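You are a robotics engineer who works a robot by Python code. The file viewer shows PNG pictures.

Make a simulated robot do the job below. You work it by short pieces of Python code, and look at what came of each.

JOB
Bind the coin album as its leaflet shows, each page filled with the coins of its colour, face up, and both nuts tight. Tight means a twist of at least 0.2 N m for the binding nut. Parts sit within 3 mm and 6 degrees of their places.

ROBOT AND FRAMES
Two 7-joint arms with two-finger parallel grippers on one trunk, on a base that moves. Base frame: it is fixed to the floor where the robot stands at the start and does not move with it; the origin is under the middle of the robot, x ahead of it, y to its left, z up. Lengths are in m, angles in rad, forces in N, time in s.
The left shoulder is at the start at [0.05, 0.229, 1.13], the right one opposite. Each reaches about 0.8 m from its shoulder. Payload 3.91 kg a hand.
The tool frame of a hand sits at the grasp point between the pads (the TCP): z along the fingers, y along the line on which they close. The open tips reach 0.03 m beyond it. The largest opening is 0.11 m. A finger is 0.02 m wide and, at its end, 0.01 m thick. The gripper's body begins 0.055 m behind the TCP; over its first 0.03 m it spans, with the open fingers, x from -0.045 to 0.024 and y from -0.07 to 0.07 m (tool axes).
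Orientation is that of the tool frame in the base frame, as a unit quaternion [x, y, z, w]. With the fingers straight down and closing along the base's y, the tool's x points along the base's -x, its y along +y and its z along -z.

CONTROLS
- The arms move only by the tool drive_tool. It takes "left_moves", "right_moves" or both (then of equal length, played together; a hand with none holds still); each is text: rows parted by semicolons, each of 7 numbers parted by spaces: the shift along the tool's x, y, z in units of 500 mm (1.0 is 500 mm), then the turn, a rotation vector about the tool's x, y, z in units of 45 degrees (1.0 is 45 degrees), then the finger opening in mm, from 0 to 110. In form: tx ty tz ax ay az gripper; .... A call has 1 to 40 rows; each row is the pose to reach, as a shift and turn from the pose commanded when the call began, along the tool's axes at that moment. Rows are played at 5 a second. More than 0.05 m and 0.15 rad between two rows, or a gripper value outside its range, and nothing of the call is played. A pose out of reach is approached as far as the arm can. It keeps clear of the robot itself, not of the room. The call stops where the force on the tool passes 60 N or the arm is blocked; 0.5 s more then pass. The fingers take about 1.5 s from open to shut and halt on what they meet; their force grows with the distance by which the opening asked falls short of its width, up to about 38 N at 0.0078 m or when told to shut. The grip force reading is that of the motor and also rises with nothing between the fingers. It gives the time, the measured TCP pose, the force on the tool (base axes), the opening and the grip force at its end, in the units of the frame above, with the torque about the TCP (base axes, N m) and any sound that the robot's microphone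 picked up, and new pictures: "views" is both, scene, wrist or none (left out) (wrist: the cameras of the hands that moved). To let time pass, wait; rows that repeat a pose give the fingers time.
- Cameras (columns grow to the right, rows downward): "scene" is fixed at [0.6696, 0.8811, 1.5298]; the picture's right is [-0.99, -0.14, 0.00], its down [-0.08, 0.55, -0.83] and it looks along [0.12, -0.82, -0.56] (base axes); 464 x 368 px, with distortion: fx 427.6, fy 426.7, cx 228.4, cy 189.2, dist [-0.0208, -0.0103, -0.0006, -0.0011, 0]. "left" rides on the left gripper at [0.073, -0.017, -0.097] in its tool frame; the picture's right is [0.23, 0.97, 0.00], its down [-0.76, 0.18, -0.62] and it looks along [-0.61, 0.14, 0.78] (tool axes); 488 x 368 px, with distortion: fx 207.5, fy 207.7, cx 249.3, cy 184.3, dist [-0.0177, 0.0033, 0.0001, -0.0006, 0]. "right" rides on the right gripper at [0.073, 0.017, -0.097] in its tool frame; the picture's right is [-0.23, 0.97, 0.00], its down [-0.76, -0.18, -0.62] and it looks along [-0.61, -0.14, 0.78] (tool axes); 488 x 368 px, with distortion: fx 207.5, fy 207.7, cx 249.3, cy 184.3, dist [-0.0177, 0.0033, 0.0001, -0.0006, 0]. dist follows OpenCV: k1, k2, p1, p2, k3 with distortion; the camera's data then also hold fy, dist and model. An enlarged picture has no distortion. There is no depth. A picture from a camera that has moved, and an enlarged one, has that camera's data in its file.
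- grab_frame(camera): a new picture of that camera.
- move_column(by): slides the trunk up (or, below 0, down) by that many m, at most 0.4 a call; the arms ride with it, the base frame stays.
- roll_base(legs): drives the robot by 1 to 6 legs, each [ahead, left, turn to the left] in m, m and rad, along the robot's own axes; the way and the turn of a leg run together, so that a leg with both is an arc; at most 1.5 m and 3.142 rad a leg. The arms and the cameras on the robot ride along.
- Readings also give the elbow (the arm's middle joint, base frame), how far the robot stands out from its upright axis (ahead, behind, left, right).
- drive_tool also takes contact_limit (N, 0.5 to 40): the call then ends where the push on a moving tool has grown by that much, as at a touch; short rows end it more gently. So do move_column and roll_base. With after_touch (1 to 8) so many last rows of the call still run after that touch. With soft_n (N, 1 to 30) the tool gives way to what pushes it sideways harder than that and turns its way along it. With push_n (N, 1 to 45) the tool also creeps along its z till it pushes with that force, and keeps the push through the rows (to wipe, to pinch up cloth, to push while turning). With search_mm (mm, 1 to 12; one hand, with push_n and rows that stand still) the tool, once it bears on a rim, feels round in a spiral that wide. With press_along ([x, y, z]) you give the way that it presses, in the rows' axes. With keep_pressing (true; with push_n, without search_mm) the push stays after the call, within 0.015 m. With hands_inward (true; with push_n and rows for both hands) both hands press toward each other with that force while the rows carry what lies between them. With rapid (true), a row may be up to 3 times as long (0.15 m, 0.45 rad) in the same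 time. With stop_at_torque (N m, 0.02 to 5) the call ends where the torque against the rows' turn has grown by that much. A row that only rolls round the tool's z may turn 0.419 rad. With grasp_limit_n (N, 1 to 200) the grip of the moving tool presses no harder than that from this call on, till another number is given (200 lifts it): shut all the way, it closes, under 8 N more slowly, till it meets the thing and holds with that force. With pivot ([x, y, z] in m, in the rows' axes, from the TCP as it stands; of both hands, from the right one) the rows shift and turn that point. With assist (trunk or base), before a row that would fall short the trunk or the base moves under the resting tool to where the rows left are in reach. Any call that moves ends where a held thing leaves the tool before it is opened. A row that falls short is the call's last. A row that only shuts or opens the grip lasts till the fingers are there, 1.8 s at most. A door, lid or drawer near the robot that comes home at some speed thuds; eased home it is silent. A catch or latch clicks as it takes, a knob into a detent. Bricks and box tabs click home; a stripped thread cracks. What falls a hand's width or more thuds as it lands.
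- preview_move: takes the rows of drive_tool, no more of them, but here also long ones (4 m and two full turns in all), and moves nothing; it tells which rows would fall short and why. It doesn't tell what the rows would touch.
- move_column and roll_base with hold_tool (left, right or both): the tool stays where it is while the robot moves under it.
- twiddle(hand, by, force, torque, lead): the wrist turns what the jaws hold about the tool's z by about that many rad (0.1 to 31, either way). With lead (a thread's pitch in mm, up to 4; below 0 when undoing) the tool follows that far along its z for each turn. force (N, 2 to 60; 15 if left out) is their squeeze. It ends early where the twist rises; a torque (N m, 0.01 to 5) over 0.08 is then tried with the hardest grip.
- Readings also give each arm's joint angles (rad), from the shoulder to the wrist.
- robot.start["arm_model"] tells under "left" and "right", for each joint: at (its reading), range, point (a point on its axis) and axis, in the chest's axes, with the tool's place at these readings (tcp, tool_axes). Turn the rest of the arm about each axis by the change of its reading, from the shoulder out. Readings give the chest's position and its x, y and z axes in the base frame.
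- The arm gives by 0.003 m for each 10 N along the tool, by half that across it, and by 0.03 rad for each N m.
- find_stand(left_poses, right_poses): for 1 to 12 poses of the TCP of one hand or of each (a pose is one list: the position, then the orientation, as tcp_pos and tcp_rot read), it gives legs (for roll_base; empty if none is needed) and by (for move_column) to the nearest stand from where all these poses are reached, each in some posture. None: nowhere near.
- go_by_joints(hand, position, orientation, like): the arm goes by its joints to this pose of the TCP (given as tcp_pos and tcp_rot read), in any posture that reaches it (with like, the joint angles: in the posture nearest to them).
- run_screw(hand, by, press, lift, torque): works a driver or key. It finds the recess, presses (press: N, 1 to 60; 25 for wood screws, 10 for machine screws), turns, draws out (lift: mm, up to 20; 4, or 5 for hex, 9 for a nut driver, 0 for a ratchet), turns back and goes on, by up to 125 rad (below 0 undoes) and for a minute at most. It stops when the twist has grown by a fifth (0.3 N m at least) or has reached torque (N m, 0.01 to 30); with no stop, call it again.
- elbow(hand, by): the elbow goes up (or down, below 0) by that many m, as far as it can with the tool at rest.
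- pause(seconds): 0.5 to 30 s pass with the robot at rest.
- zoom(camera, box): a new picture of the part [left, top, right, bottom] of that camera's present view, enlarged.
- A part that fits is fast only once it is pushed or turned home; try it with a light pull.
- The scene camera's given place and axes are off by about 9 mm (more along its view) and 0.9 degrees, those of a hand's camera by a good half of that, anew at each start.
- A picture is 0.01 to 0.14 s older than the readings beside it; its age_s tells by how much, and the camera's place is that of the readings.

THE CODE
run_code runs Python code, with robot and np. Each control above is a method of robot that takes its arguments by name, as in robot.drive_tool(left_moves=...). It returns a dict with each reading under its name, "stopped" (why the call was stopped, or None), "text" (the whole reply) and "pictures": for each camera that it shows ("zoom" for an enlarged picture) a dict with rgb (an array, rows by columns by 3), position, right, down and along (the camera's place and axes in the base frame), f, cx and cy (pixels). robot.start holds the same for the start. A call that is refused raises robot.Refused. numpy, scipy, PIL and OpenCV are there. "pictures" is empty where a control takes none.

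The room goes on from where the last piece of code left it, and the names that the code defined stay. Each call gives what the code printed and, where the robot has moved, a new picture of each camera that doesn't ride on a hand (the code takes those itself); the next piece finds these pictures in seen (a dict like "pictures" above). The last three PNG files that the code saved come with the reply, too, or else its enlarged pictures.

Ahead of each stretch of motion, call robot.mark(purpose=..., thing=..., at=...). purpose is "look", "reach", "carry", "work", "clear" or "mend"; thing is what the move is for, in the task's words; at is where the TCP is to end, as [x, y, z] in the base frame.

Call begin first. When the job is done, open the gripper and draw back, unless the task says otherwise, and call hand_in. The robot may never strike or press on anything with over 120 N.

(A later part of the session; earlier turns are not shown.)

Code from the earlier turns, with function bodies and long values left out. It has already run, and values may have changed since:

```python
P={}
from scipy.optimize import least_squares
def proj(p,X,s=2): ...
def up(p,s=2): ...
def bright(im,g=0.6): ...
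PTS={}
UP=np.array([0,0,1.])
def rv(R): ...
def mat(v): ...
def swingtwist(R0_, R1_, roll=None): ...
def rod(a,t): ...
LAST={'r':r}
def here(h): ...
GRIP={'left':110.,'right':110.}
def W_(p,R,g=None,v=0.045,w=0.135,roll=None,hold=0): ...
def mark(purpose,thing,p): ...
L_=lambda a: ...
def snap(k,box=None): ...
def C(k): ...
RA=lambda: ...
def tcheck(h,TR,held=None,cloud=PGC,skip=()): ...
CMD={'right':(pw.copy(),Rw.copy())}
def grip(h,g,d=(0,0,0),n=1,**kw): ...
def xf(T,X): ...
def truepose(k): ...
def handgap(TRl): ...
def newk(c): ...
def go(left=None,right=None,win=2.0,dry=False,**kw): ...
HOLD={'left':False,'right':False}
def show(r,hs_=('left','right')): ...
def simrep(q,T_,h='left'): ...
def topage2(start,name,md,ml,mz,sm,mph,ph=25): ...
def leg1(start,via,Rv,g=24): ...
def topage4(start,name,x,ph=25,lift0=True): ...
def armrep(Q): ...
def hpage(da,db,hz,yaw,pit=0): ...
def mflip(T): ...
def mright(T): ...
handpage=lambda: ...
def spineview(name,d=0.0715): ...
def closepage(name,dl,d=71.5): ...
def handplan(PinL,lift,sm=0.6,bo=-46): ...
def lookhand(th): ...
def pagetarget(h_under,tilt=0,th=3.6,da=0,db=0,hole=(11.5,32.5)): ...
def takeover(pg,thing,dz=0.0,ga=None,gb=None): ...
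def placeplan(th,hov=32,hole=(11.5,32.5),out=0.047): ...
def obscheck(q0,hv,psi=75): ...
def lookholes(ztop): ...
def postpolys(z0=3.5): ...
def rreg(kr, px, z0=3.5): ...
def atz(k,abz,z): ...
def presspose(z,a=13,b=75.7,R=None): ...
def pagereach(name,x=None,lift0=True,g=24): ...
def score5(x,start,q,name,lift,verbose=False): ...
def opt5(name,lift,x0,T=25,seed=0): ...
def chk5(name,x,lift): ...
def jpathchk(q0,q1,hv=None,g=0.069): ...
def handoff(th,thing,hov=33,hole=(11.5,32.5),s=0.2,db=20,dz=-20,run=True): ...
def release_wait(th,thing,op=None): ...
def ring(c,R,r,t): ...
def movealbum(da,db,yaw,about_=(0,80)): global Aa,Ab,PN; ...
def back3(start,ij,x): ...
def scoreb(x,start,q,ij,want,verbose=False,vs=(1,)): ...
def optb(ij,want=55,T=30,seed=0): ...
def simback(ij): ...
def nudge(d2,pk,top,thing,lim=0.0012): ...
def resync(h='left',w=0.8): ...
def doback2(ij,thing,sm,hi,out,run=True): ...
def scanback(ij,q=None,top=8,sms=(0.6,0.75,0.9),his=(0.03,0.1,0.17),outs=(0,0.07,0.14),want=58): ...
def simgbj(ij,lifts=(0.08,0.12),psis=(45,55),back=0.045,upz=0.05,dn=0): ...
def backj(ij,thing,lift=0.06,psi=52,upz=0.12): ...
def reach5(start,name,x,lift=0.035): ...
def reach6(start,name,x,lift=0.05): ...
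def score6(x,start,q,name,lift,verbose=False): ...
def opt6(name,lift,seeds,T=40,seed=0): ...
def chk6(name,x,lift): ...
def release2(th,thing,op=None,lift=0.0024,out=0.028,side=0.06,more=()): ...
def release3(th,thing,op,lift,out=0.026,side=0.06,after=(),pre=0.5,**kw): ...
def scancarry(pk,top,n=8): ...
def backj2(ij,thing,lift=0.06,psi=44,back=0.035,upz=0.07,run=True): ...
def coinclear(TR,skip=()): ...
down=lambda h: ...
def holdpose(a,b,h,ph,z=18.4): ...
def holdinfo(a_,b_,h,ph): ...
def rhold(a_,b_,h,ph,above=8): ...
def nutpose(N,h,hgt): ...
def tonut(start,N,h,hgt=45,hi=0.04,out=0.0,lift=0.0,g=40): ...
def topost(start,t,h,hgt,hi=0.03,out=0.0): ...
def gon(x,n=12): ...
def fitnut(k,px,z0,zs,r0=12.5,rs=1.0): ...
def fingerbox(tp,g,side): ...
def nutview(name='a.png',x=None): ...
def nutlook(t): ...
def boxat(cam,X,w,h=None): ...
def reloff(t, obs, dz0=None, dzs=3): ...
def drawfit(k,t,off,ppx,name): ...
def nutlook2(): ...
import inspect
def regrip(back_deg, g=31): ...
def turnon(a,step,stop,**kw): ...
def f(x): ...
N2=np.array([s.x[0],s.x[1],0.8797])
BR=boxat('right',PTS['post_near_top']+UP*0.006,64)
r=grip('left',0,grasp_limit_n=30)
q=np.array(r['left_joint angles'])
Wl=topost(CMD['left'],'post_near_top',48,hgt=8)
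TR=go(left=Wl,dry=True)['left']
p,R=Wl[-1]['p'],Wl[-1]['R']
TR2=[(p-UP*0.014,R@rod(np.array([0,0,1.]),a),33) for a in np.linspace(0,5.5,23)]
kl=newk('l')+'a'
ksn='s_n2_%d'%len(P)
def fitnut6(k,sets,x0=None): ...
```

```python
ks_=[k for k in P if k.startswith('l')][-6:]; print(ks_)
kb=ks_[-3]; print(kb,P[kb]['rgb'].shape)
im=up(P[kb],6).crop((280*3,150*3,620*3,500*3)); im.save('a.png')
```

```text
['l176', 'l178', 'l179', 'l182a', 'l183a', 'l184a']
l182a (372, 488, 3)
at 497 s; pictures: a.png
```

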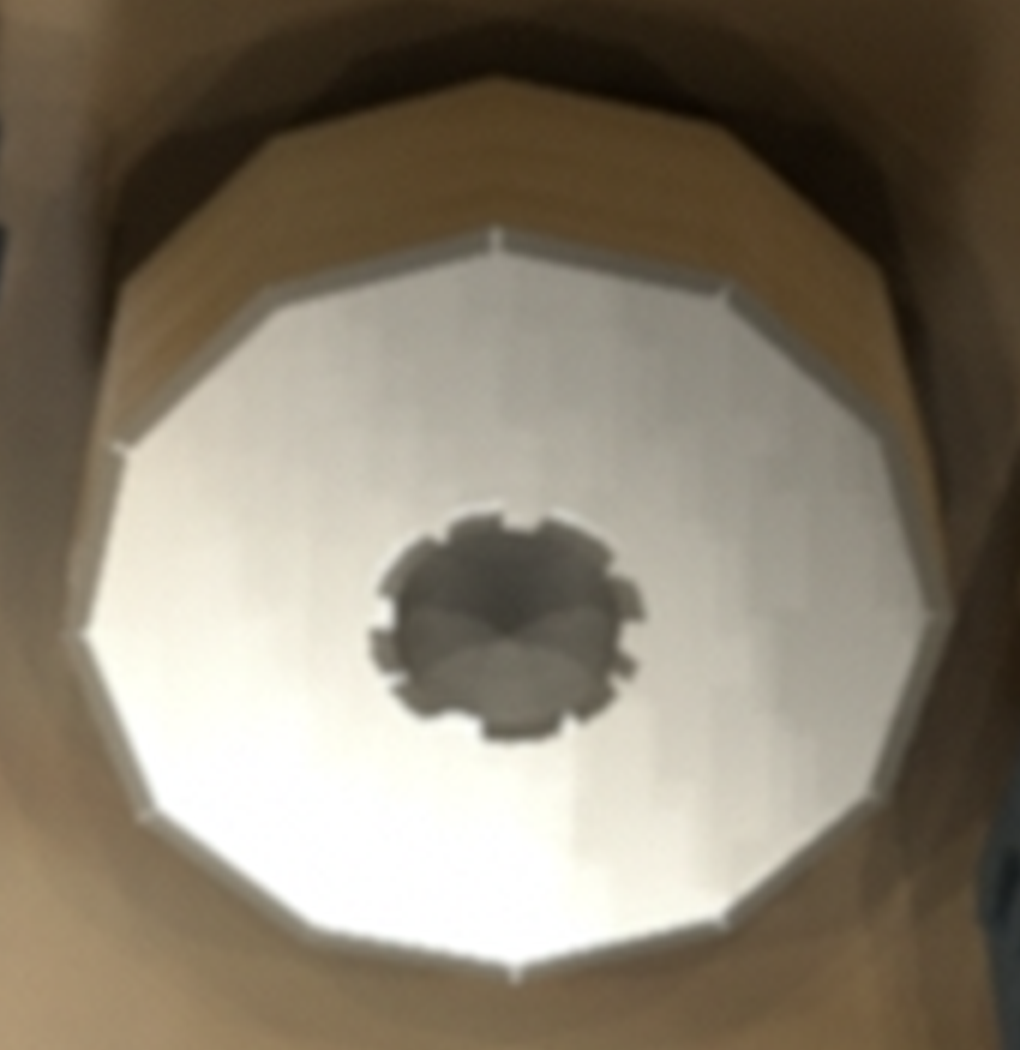

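```python
cv=lambda L:[(280+u/3,150+v/3) for u,v in L]
x0_=fitnut6(kb,{'out':cv([(495,228),(729,281),(110,440),(62,634),(140,822),(517,982),(886,800),(948,614)]),
 'in':cv([(497,252),(722,300),(879,440),(925,616),(869,793),(721,918),(516,962),(313,922),(154,811),(86,634),(129,454),(276,310)]),
 'bot':cv([(497,75),(721,127),(879,270),(276,138),(122,288)])})
```

```text
centre [ 0.85 -0.55 20.85] turn 15.2 tilt [-0.1  0.3] sd [0.4 0.4] [0.56 0.14 0.9 ] R [12.78 12.11  9.13] rms 0.67
at 497 s; pictures: none, as the robot has not moved
```

```python
tiltN=np.radians([-0.3,2.5,0]); cN=np.array([-1.0,0.4,21.8])/1000
Rt=down(48)@mat(-tiltN); print('nut axis',Rt@mat(tiltN)@np.array([0,0,1.]))
biasxy=(np.array([0.5987,-0.2237,0])-PTS['post_far_top']*[1,1,0]); print(biasxy*1000)
pt=PTS['post_near_top']+biasxy+UP*0.018-Rt@cN
p0,R0_=CMD['left']; f,_,_=swingtwist(R0_,Rt); a=p0+UP*0.05
Wl=[W_(p0+UP*0.015,R0_,v=0.012),W_(a,f(0.03)),W_((a+pt)/2+UP*0.03,f(0.55)),W_(pt+UP*0.02,f(0.99)),W_(pt,Rt,v=0.015)]
print(pt)
mark('carry','second binding nut onto the near post',pt)
r=go(left=Wl)
kr,ks=nutlook2()
kl=newk('l')+'a'; snap(kl,[222,135,282,181]); up(P[kl]).save('c.png')
```

```text
nut axis [ 0.  0. -1.]
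[-0.7763  1.1291  0.    ]
[ 0.5097 -0.2156  0.9287]
t 501.4 stopped None chest z 1.1752
  left [0.507, -0.2157, 0.9276] F [-0.7, 0.6, -0.9] T [0.03, 0.0, -0.06] w 0.0232 gf 27.6 q [1.285, 0.356, -1.4, 1.684, -1.805, 1.637, 2.709] swivel 76
  left rows 21, miss mm [-1.1  1.4  0.3] deg [ 0.36 -0.16  0.15]
at 501 s; pictures: scene, a.png, b.png, c.png
```

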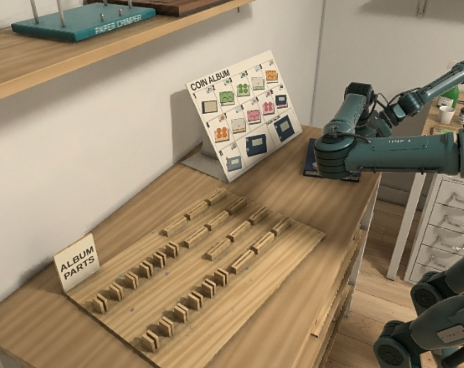

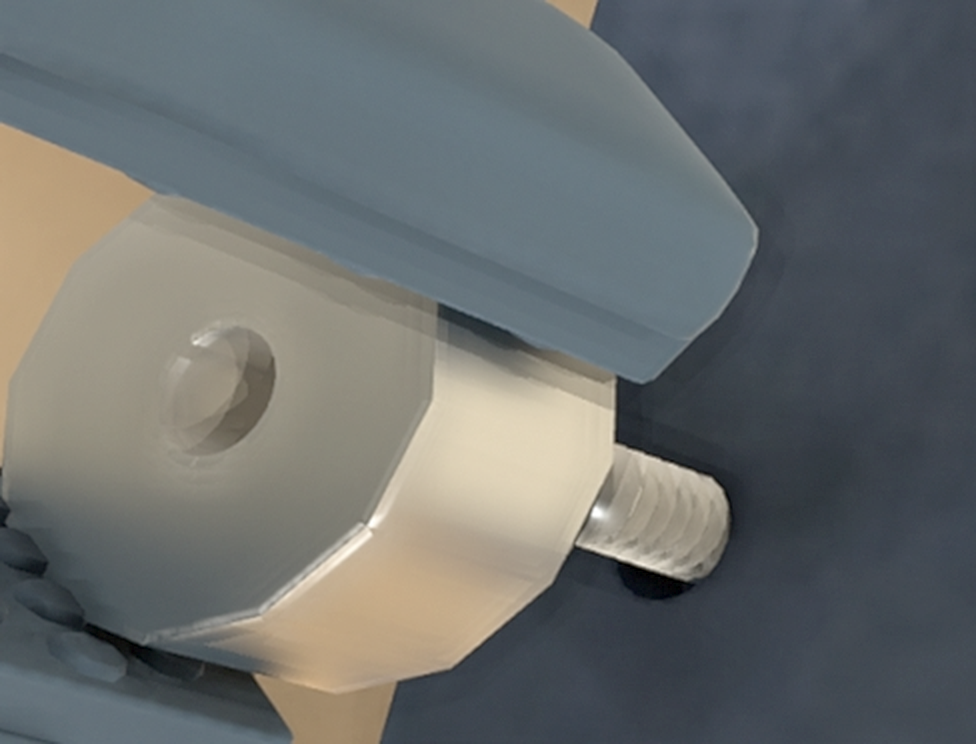

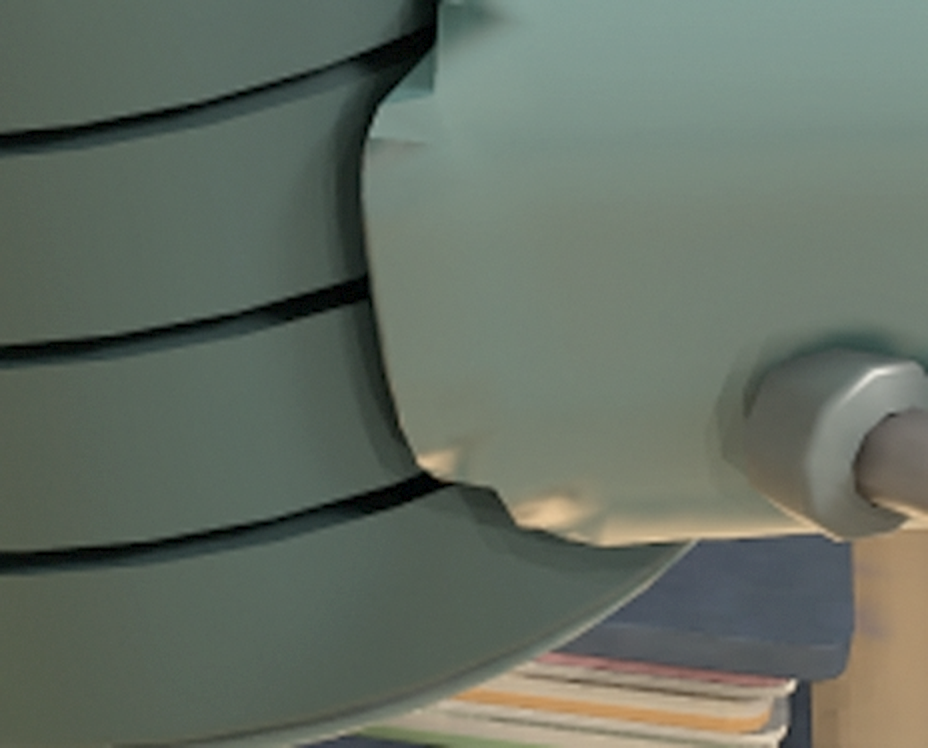

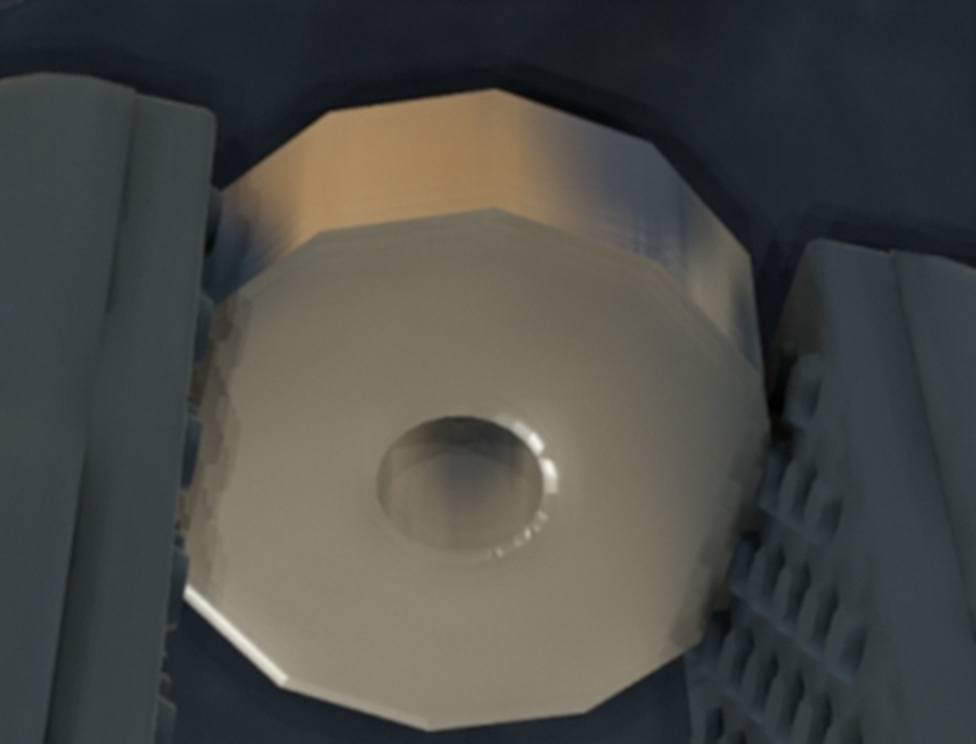

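```python
Nf=PTS['post_far_top']+UP*0.0044
kf=newk('l')+'a'; snap(kf,boxat('left',Nf,70)); bright(up(P[kf]),0.8).save('b.png')
kw=newk('l'); snap(kw); bright(up(P[kw]),0.7).save('c.png')
kr2=newk('r')+'a'; snap(kr2,boxat('right',PTS['post_near_top']+UP*0.012,64)); bright(up(P[kr2]),0.7).save('a.png')
print(proj(C(kf),Nf,2))
for dz in (15,16,17,18):
    reloff('post_near_top',[(kr,(220,389),(567,484),3)],dz0=dz,dzs=0.01)
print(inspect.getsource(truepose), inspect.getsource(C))
```

```text
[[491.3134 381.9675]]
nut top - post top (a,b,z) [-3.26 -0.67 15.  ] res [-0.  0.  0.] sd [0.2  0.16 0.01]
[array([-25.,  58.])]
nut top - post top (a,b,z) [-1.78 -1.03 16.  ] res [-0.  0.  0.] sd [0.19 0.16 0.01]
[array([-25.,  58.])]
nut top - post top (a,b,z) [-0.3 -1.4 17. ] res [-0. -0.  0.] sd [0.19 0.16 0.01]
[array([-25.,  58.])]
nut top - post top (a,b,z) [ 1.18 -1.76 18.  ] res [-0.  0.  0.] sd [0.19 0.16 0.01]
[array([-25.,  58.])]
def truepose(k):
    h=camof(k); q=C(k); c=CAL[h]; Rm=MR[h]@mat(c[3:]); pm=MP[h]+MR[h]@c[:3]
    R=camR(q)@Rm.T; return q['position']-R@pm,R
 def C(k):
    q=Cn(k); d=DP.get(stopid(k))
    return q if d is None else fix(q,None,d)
at 501 s; pictures: b.png, c.png, a.png
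```

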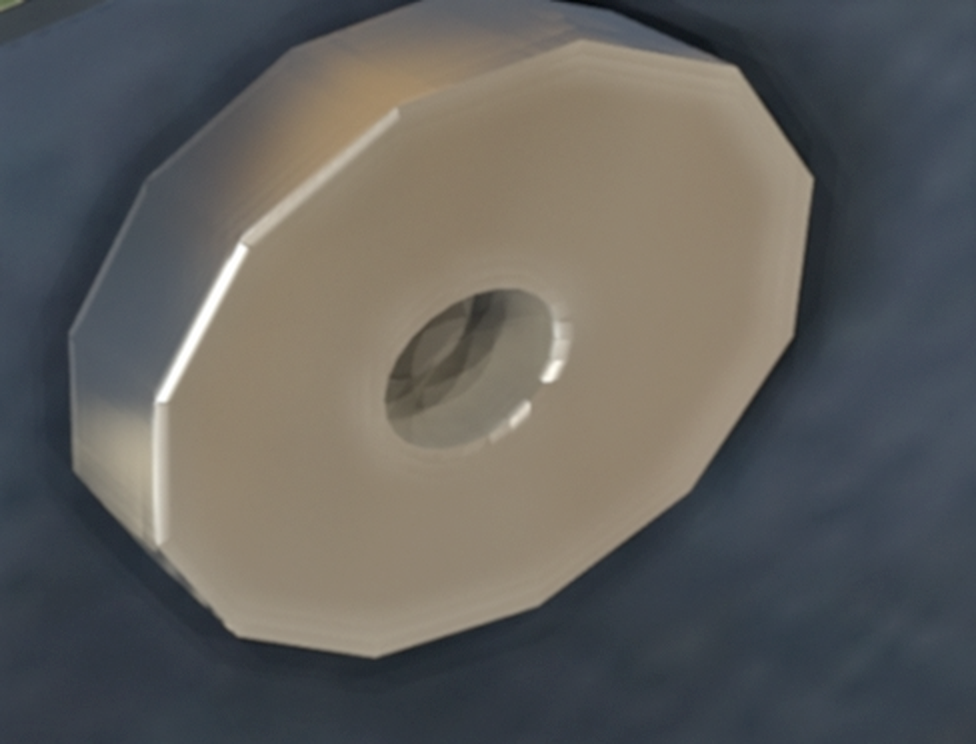

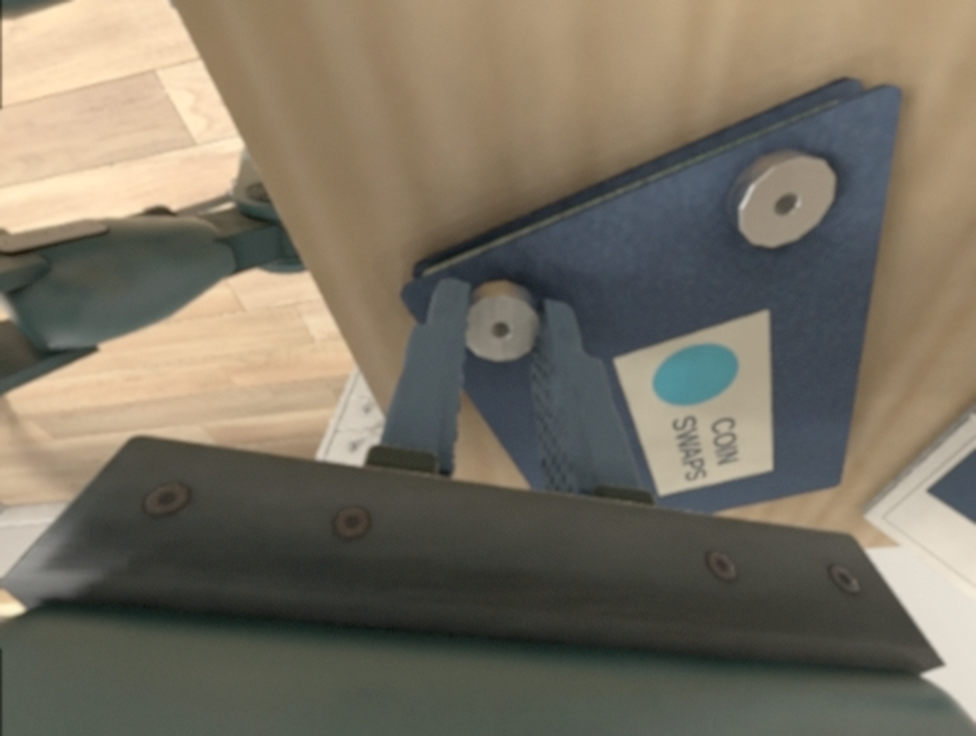

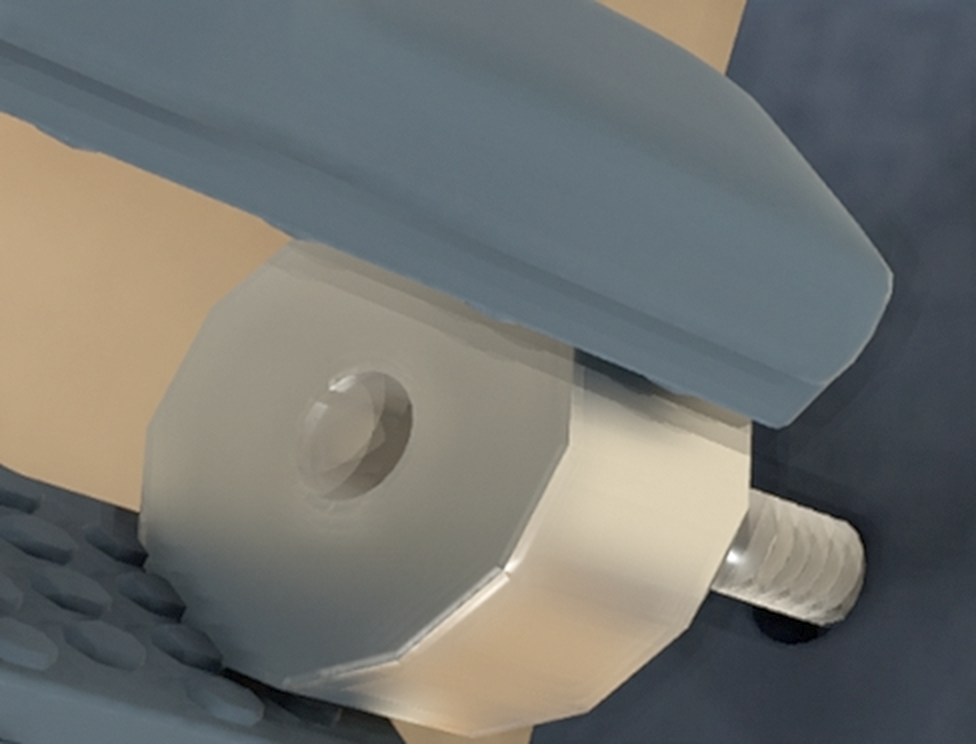

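```python
def nutoff(kr,nr,pr_,kl,nl,kf,fpx,fcorn=None,dz0=None):
    T=PTS['post_near_top']; Nf=PTS['post_far_top']+UP*0.0044; tp=truepose(kl); ql=C(kl); qf=C(kf); qr=C(kr)
    def parts(x):
        d=x[:3]/1000; dp=x[3:6]/1000; dR=mat(np.radians(x[6:9])); c=ql['position']
        back=lambda X:(np.atleast_2d(X)-c-dp)@dR+c      # world as the nominal left camera sees it
        n_t=(back(T+d)[0]-tp[0])@tp[1]*1000
        o=[((proj(qr,T+d,2)[0]-proj(qr,T,2)[0])-(np.array(nr)-np.array(pr_)))/3,(proj(ql,back(T+d),2)[0]-nl)/3,(proj(qf,back(Nf),2)[0]-fpx)/6,x[3:6]/2.0,x[6:9]/0.25,[(n_t[2]-21.6)/0.8]]
        if fcorn is not None:
            a=x[9]+np.arange(12)*np.pi/6; X=Nf+np.c_[0.01278*np.cos(a),0.01278*np.sin(a),np.full(12,-0.0004)]
            uv=proj(qf,back(X),2); px=np.array(fcorn,float); j=np.linalg.norm(px[:,None]-uv[None],axis=2).argmin(1); e=uv[j]-px; o.append((e-e.mean(0)).ravel()/5)
        else: o.append([x[9]])
        if dz0: o.append([(x[2]-dz0)/1.2])
        return np.concatenate(o),n_t
    s=min((least_squares(lambda x:parts(x)[0],[0,0,17,0,0,0,0,0,0,t]) for t in (0,0.17,0.35)),key=lambda s:s.cost)
    cov=np.linalg.inv(s.jac.T@s.jac)[:3,:3]
    print('nut top - post top (a,b,z)',(RA().T@s.x[:3]).round(2),'sd',np.sqrt(np.diag(RA().T@cov@RA())).round(2),'cam shift',s.x[3:9].round(2),'nut in tool',parts(s.x)[1].round(2),'cost %.1f'%s.cost); return s.x[:3]/1000
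fc=[(581,39),(738,66),(815,180),(795,336),(692,492),(539,606),(377,658),(236,636),(156,546),(154,402),(240,242),(396,106)]
d=nutoff(kr,(220,389),(567,484),kl,(461,484),kf,(471,369))
d=nutoff(kr,(220,389),(567,484),kl,(461,484),kf,(471,369),fc)
d=nutoff(kr,(220,389),(567,484),kl,(461,484),kf,(471,369),fc,dz0=16.0)
```

```text
nut top - post top (a,b,z) [-0.82 -1.24 16.66] sd [0.4  0.17 0.29] cam shift [ 0.69 -1.4  -0.91 -0.03 -0.12  0.03] nut in tool [-1.4   0.36 22.52] cost 1.3
nut top - post top (a,b,z) [-0.96 -1.05 16.53] sd [0.4  0.17 0.28] cam shift [ 1.53 -2.04 -1.67  0.07  0.12 -0.21] nut in tool [-1.04  0.17 21.9 ] cost 12.7
nut top - post top (a,b,z) [-1.   -1.05 16.51] sd [0.39 0.17 0.27] cam shift [ 1.54 -2.02 -1.7   0.07  0.12 -0.23] nut in tool [-1.03  0.16 21.9 ] cost 12.8
at 501 s; pictures: none, as the robot has not moved
```

```python
p,R=CMD['left']; tgt=p+RA()@np.array([0.9,1.15,-3.2])/1000
mark('carry','second binding nut onto the near post',tgt)
r=go(left=[W_(tgt,R,v=0.002)])
Bf=boxat('left',Nf,70)
def look3():
    kr=newk('r')+'a'; snap(kr,BR); bright(up(P[kr]),0.7).save('a.png')
    kf=newk('l')+'a'; snap(kf,Bf); bright(up(P[kf]),0.8).save('b.png')
    kl=newk('l')+'a'; snap(kl,[222,135,282,181]); up(P[kl]).save('c.png'); return kr,kf,kl
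kr,kf,kl=look3()
```

```text
t 502.4 stopped None chest z 1.1752
  left [0.5102, -0.2174, 0.9258] F [-0.3, -0.1, -0.4] T [0.01, 0.03, 0.05] w 0.0232 gf 28.1 q [1.283, 0.354, -1.401, 1.672, -1.808, 1.632, 2.697] swivel 76
  left rows 4, miss mm [0.2 0.7 0.3] deg [ 0.4  -0.21  0.12]
at 502 s; pictures: scene, a.png, b.png, c.png
```

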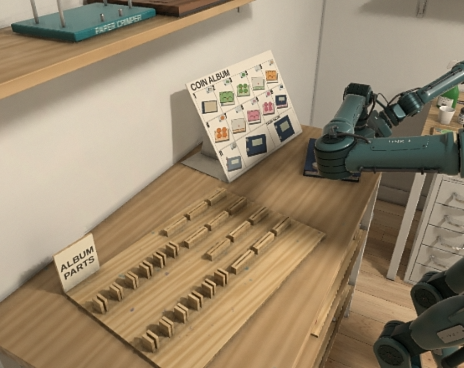

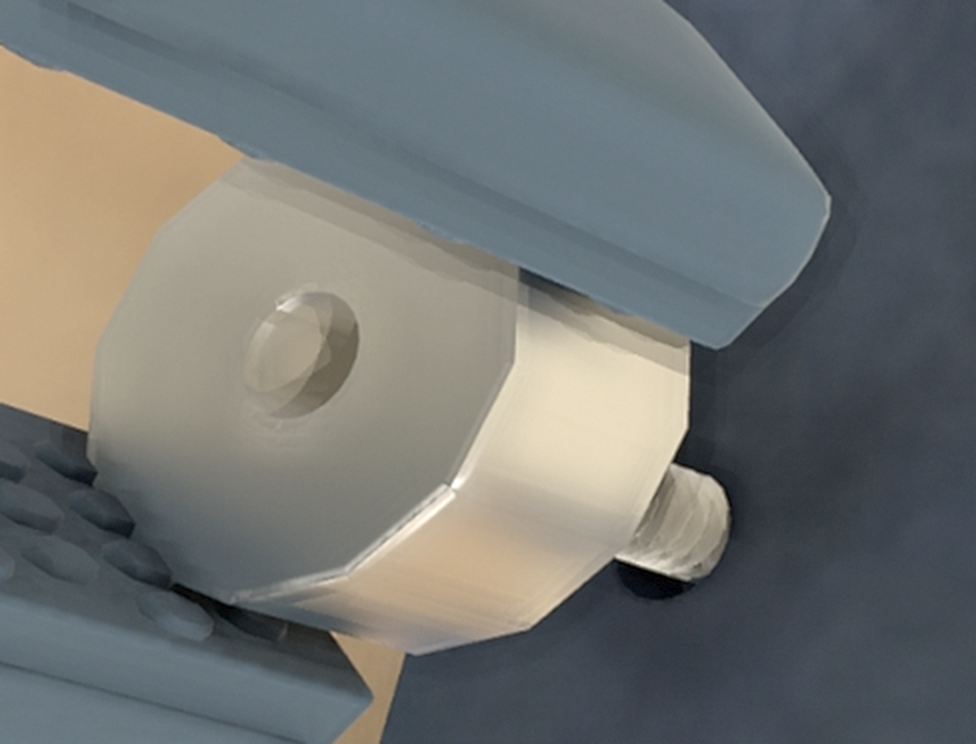

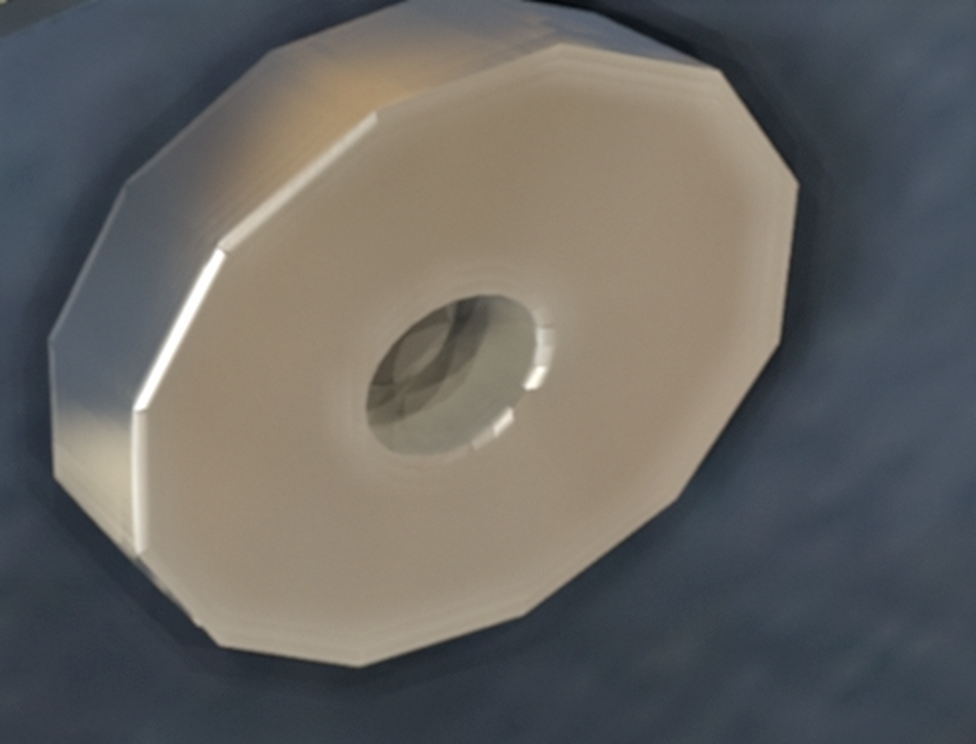

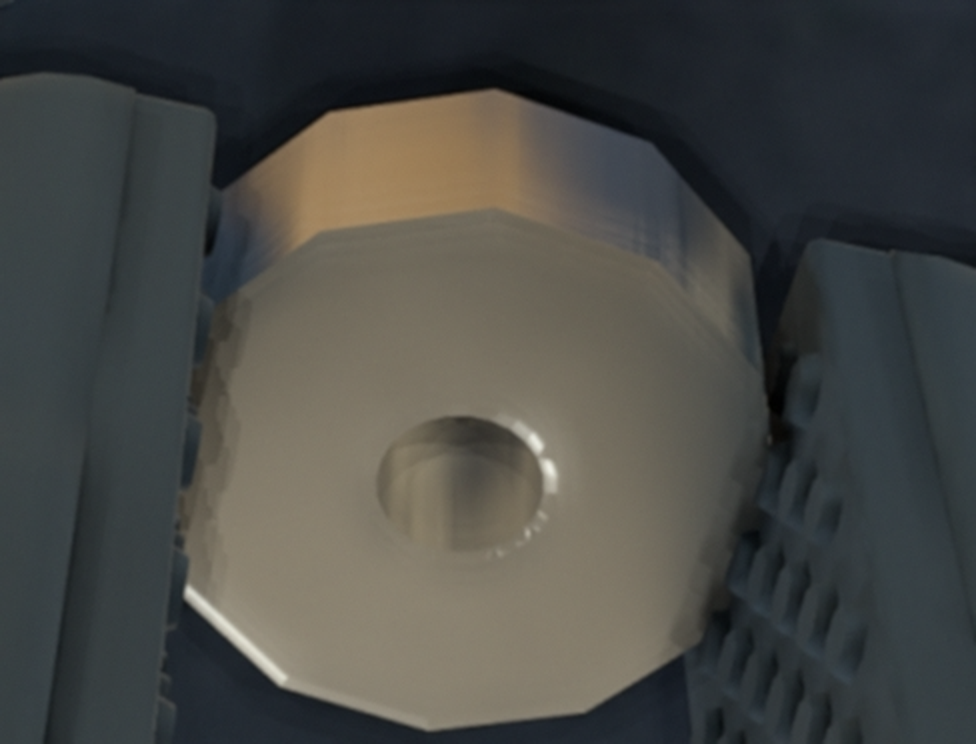

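```python
d=nutoff(kr,(304,354),(567,484),kl,(461,484),kf,(453,375))
fc=[(561,43),(721,69),(799,184),(780,344),(677,499),(524,616),(360,667),(218,645),(135,555),(133,410),(218,249),(375,111)]
d=nutoff(kr,(304,354),(567,484),kl,(461,484),kf,(453,375),fc)
```

```text
nut top - post top (a,b,z) [ 0.33  1.63 14.33] sd [0.39 0.18 0.29] cam shift [ 1.05 -1.09 -0.11 -0.04 -0.13  0.03] nut in tool [-1.36  0.35 22.45] cost 1.1
nut top - post top (a,b,z) [ 0.17  1.82 14.19] sd [0.39 0.17 0.28] cam shift [ 1.86 -1.69 -0.95  0.04  0.1  -0.22] nut in tool [-0.97  0.15 21.79] cost 11.5
at 502 s; pictures: none, as the robot has not moved
```

```python
p,R=CMD['left']; tgt=p+RA()@np.array([-0.2,-1.3,-1.0])/1000
mark('carry','second binding nut onto the near post',tgt)
r=go(left=[W_(tgt,R,v=0.002)])
kr,kf,kl=look3()
```

```text
t 503.2 stopped None chest z 1.1752
  left [0.5078, -0.2175, 0.9247] F [0.4, -0.5, -0.3] T [0.02, -0.05, -0.01] w 0.0232 gf 27.8 q [1.281, 0.356, -1.403, 1.677, -1.812, 1.632, 2.702] swivel 76
  left rows 3, miss mm [-0.4  1.6  0.7] deg [ 0.36 -0.1   0.2 ]
at 503 s; pictures: scene, a.png, b.png, c.png
```

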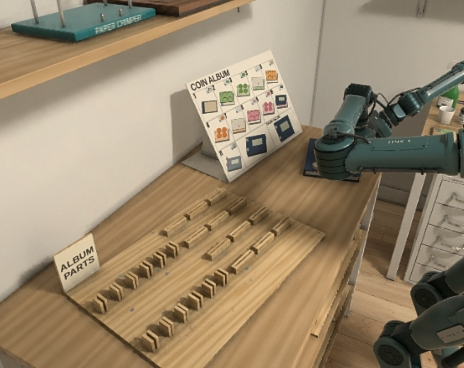

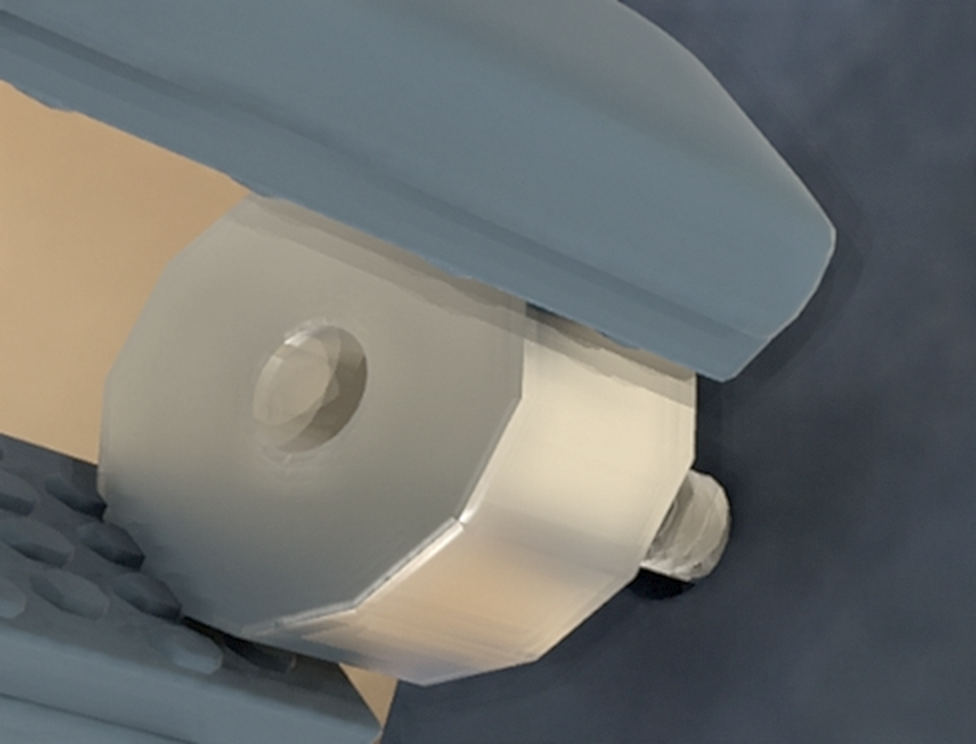

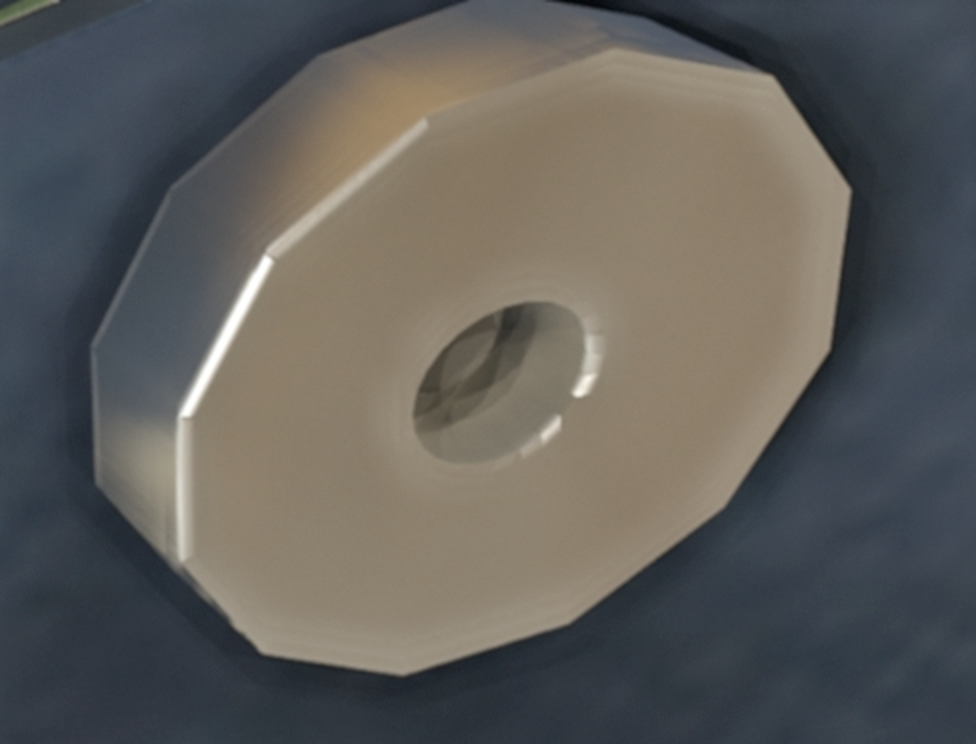

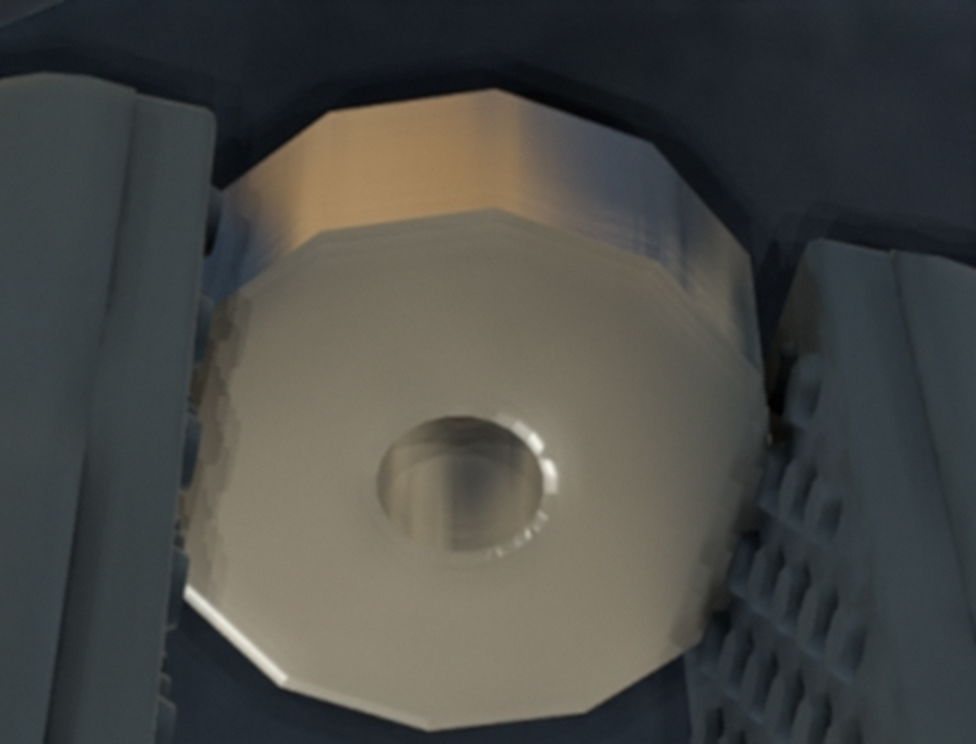

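```python
d=nutoff(kr,(312,388),(567,484),kl,(461,484),kf,(501,383))
if np.linalg.norm(d[:2])<0.0009:
    p0,R0=here('left'); ax=mat(tiltN)@np.array([0,0,1.])
    mark('carry','second binding nut onto the near post',p0-UP*0.004)
    r=robot.drive_tool(left_moves='; '.join(['0 0 0 0 0 0 0']*6),push_n=3,press_along=L_(ax)); show(r,['left','right'])
    p1,R1=here('left'); print((p1-p0)*1000, np.degrees(rv(R1@R0.T)))
    kr,kf,kl=look3()
```

```text
nut top - post top (a,b,z) [-0.05  0.21 13.3 ] sd [0.39 0.18 0.29] cam shift [ 1.5  -1.64 -0.32 -0.05 -0.16  0.04] nut in tool [-1.46  0.38 22.61] cost 1.8
t 504.7 stopped None chest z 1.1753
  left [0.508, -0.2156, 0.9208] F [0.2, 2.0, 3.5] T [0.02, 0.01, 0.02] w 0.0232 gf 26.9 q [1.272, 0.354, -1.408, 1.672, -1.819, 1.623, 2.698] swivel 76
  right [0.4764, -0.3741, 0.91] F [0.9, 0.1, 10.7] T [0.03, -0.19, -0.02] w 0.0001 gf 29.4 q [1.447, 0.913, -1.92, 1.988, 0.559, -0.457, -2.199] swivel 101
[-0.2391  0.3654 -5.6438] [ 0.1092 -0.0223  0.0207]
at 505 s; pictures: scene, a.png, b.png, c.png
```

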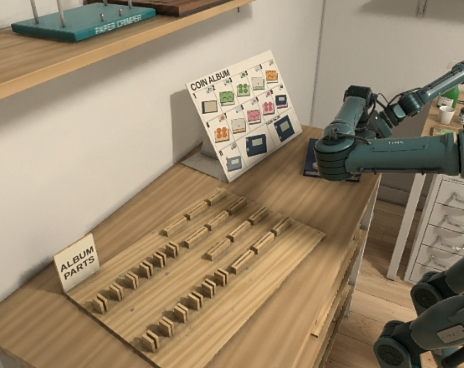

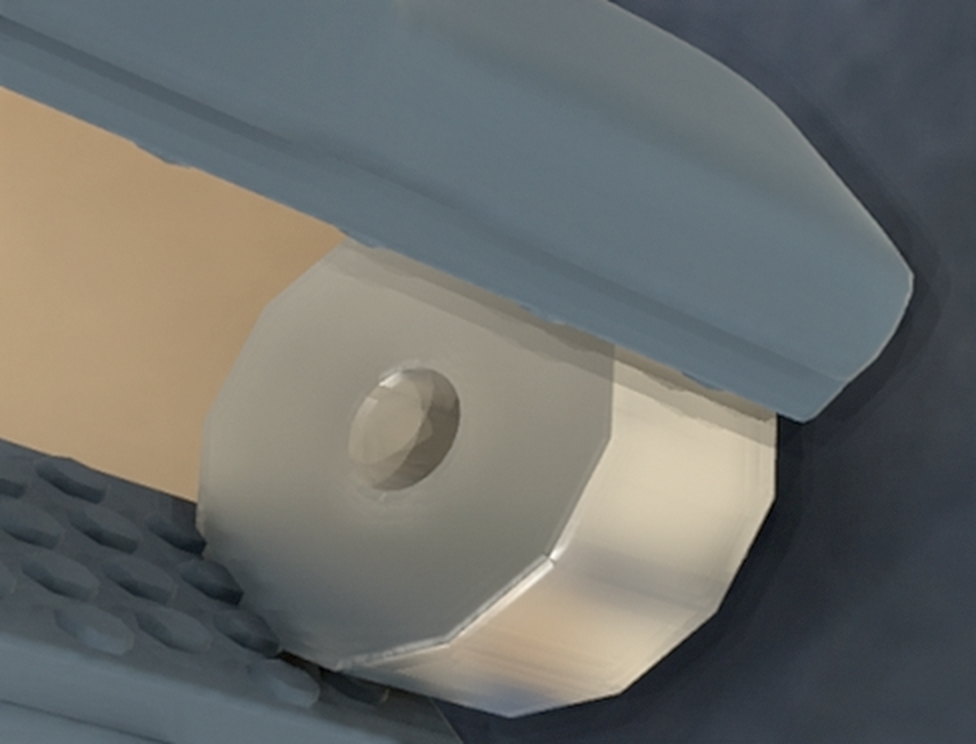

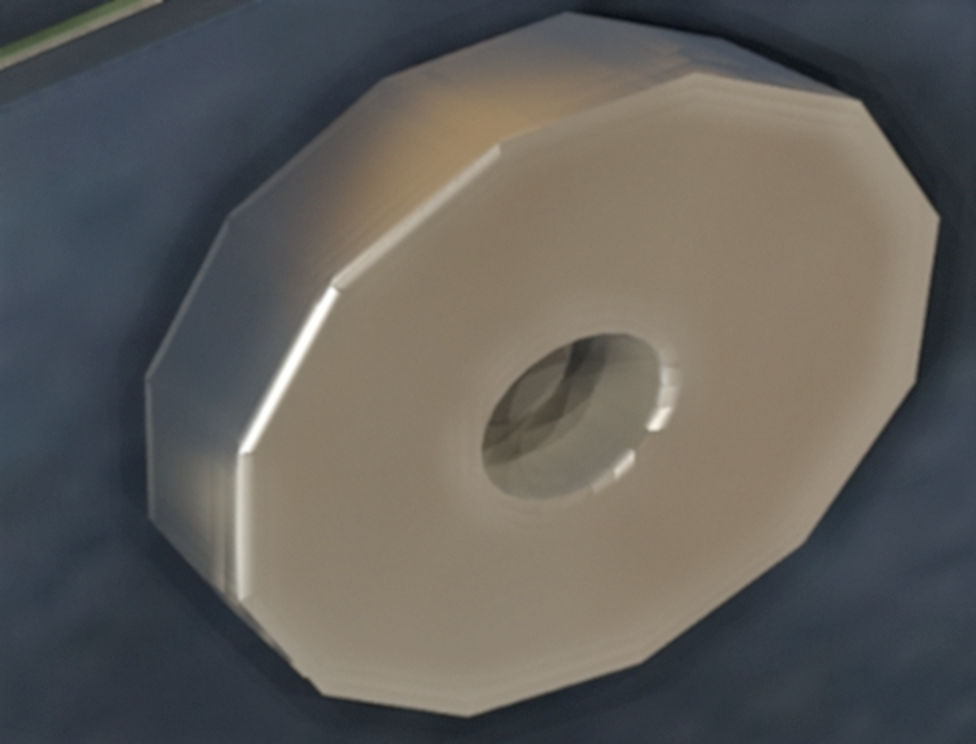

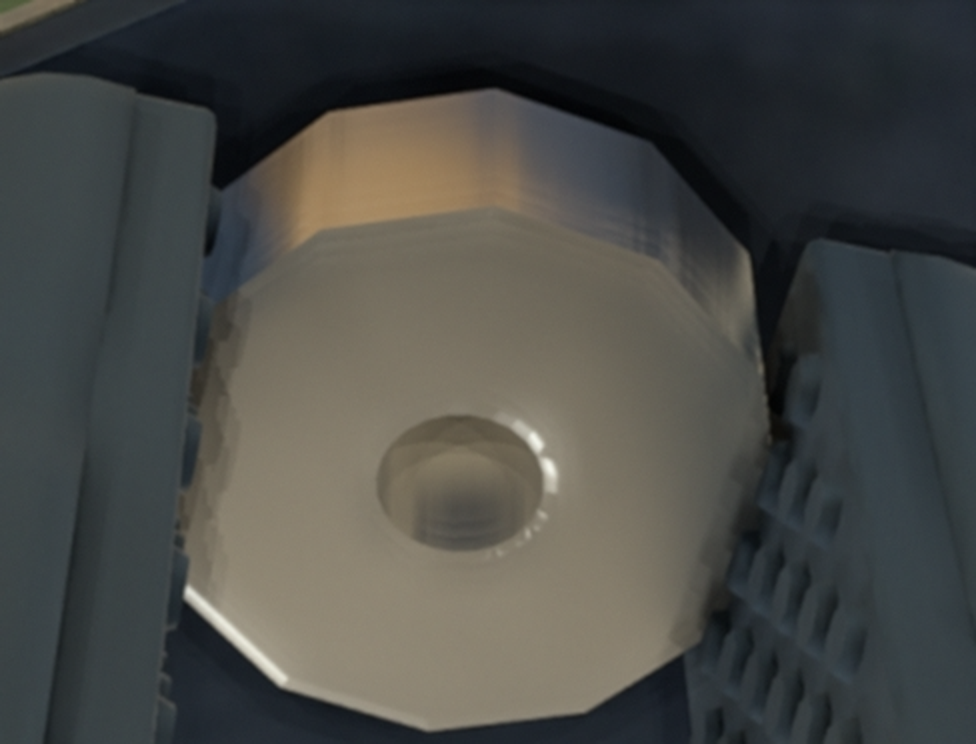

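```python
d=nutoff(kr,(405,429),(567,484),kl,(461,483),kf,(573,416))
print([l for l in LAST['r']['text'].split('\n') if 'allow' in l])
if d[2]<0.0102 and np.linalg.norm(d[:2])<0.001:
    p0,R0=here('left'); ax=mat(tiltN)@np.array([0,0,1.]); piv=np.array([-1.2,0.3,22.2])/1000
    mark('work','second binding nut on the near post',p0-UP*0.001)
    angs=np.linspace(0,5.33,38)[1:]
    rows='; '.join('0 0 0 %.5f %.5f %.5f 0'%tuple(ax*a/(np.pi/4)) for a in angs)
    r=robot.drive_tool(left_moves=rows,push_n=3,press_along=L_(ax),pivot=L_(piv),stop_at_torque=0.3); show(r,['left','right'])
    p1,R1=here('left'); print((p1-p0)*1000, np.degrees(rv(R1@R0.T)))
    kr=newk('r')+'a'; snap(kr,BR); bright(up(P[kr]),0.7).save('a.png')
    kl=newk('l')+'a'; snap(kl,[222,135,282,181]); up(P[kl]).save('c.png')
```

```text
nut top - post top (a,b,z) [ 0.03 -0.09  8.64] sd [0.39 0.18 0.29] cam shift [ 1.39 -2.18  0.49 -0.08 -0.14  0.03] nut in tool [-1.32  0.34 22.47] cost 1.8
["left joints allow a turn about the tool's z of: [5.585, -0.524]"]
t 512.5 stopped None chest z 1.1752
  left [0.5064, -0.2171, 0.9189] F [0.0, 0.7, 3.9] T [0.1, 0.02, 0.05] w 0.0232 gf 27.7 q [1.484, 0.367, -1.672, 1.71, -1.695, 1.414, -2.56] swivel 91
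  right [0.4768, -0.3738, 0.91] F [0.5, 0.4, 8.5] T [0.06, -0.18, 0.01] w 0.0001 gf 29.4 q [1.449, 0.911, -1.92, 1.988, 0.56, -0.459, -2.199] swivel 101
[-2.8525 -1.1572 -0.4479] [-0.592  -0.4462 54.3866]
at 513 s; pictures: scene, a.png, c.png
```

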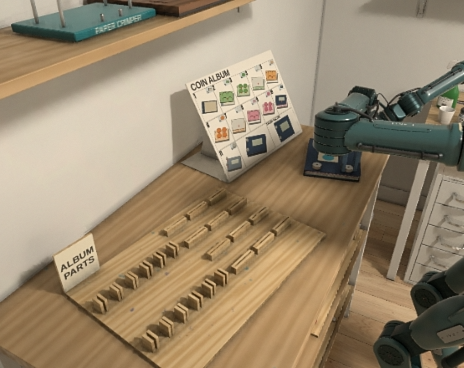

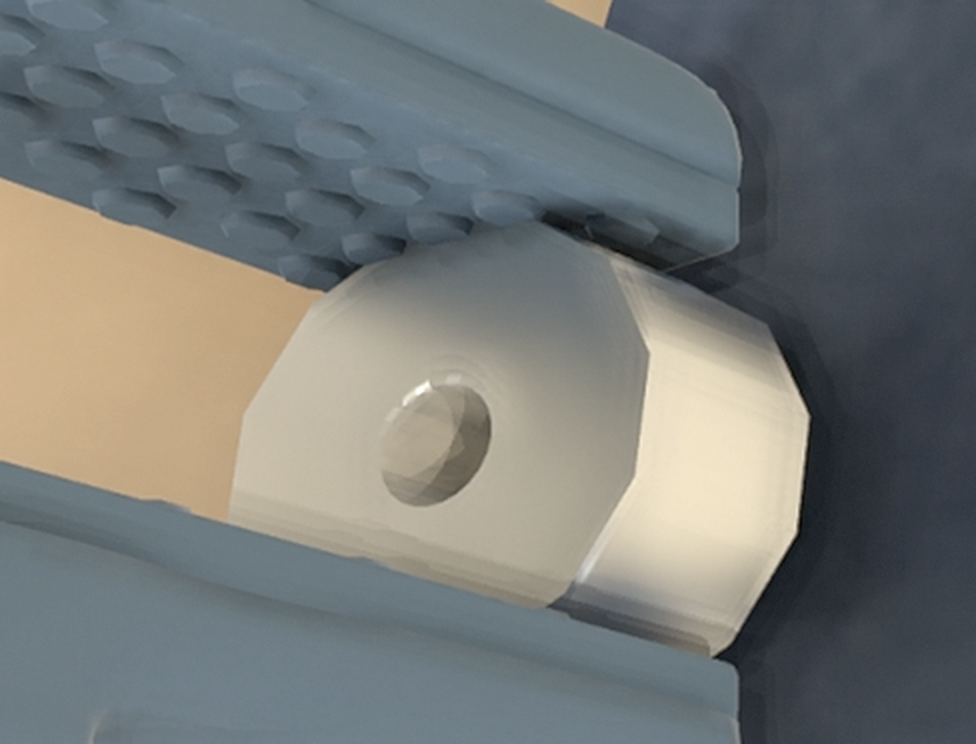

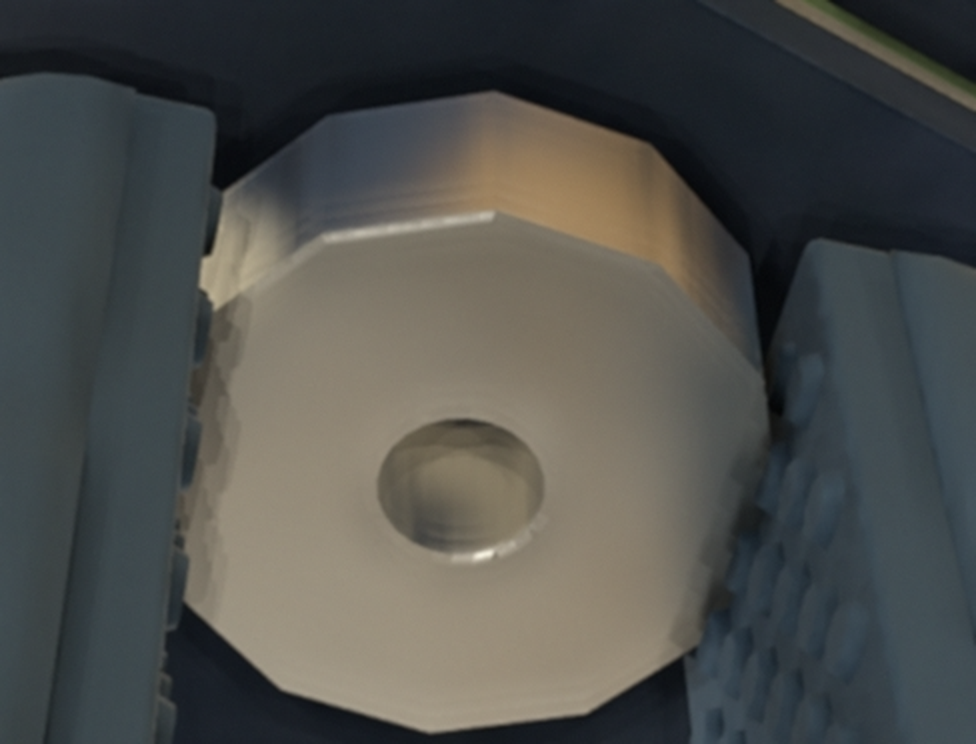

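```python
kr,ks=nutlook2()
p1,R1=here('left')
# straighten about the nut's centre: rows are relative to the commanded pose, whose lean is the one that I gave it
Rrel=mat(tiltN); cN2=np.array([-1.2,0.3,22.2])/1000
sh=cN2-Rrel@np.array([0,0,0.0222])+Rrel@np.array([0,0,-0.0006])
print(sh*1000)
mark('work','second binding nut on the near post',p1)
rows='0 0 0 0 0 0 31; %.6f %.6f %.6f %.5f %.5f %.5f 31'%(tuple(sh/0.5)+tuple(tiltN/(np.pi/4)))
r=robot.drive_tool(left_moves=rows); show(r,['left'])
a=np.radians(292.8); n=13
rows='; '.join(['0 0 0 0 0 %.5f 31'%(-a*i/n/(np.pi/4)) for i in range(1,n+1)])
r=robot.drive_tool(left_moves=rows); show(r,['left'])
p2,R2=here('left'); print('lean',np.degrees(R2[:2,2]))
kl=newk('l')+'a'; snap(kl,[222,135,282,181]); up(P[kl]).save('c.png')
```

```text
[-2.1945  0.1807 -0.578 ]
t 514.4 stopped None chest z 1.1752
  left [0.5067, -0.2189, 0.9186] F [-0.1, 0.5, -0.2] T [-0.01, 0.0, -0.03] w 0.031 gf 0.1 q [1.485, 0.333, -1.677, 1.662, -1.667, 1.449, -2.581] swivel 91
t 517.4 stopped None chest z 1.1737
  left [0.5079, -0.2193, 0.9181] F [-0.2, 0.3, 0.1] T [0.02, 0.0, 0.0] w 0.031 gf 0.0 q [1.3, 0.333, -1.445, 1.665, -1.826, 1.63, 2.503] swivel 77
lean [ 0.3647 -0.0834]
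at 517 s; pictures: scene, a.png, b.png, c.png
```

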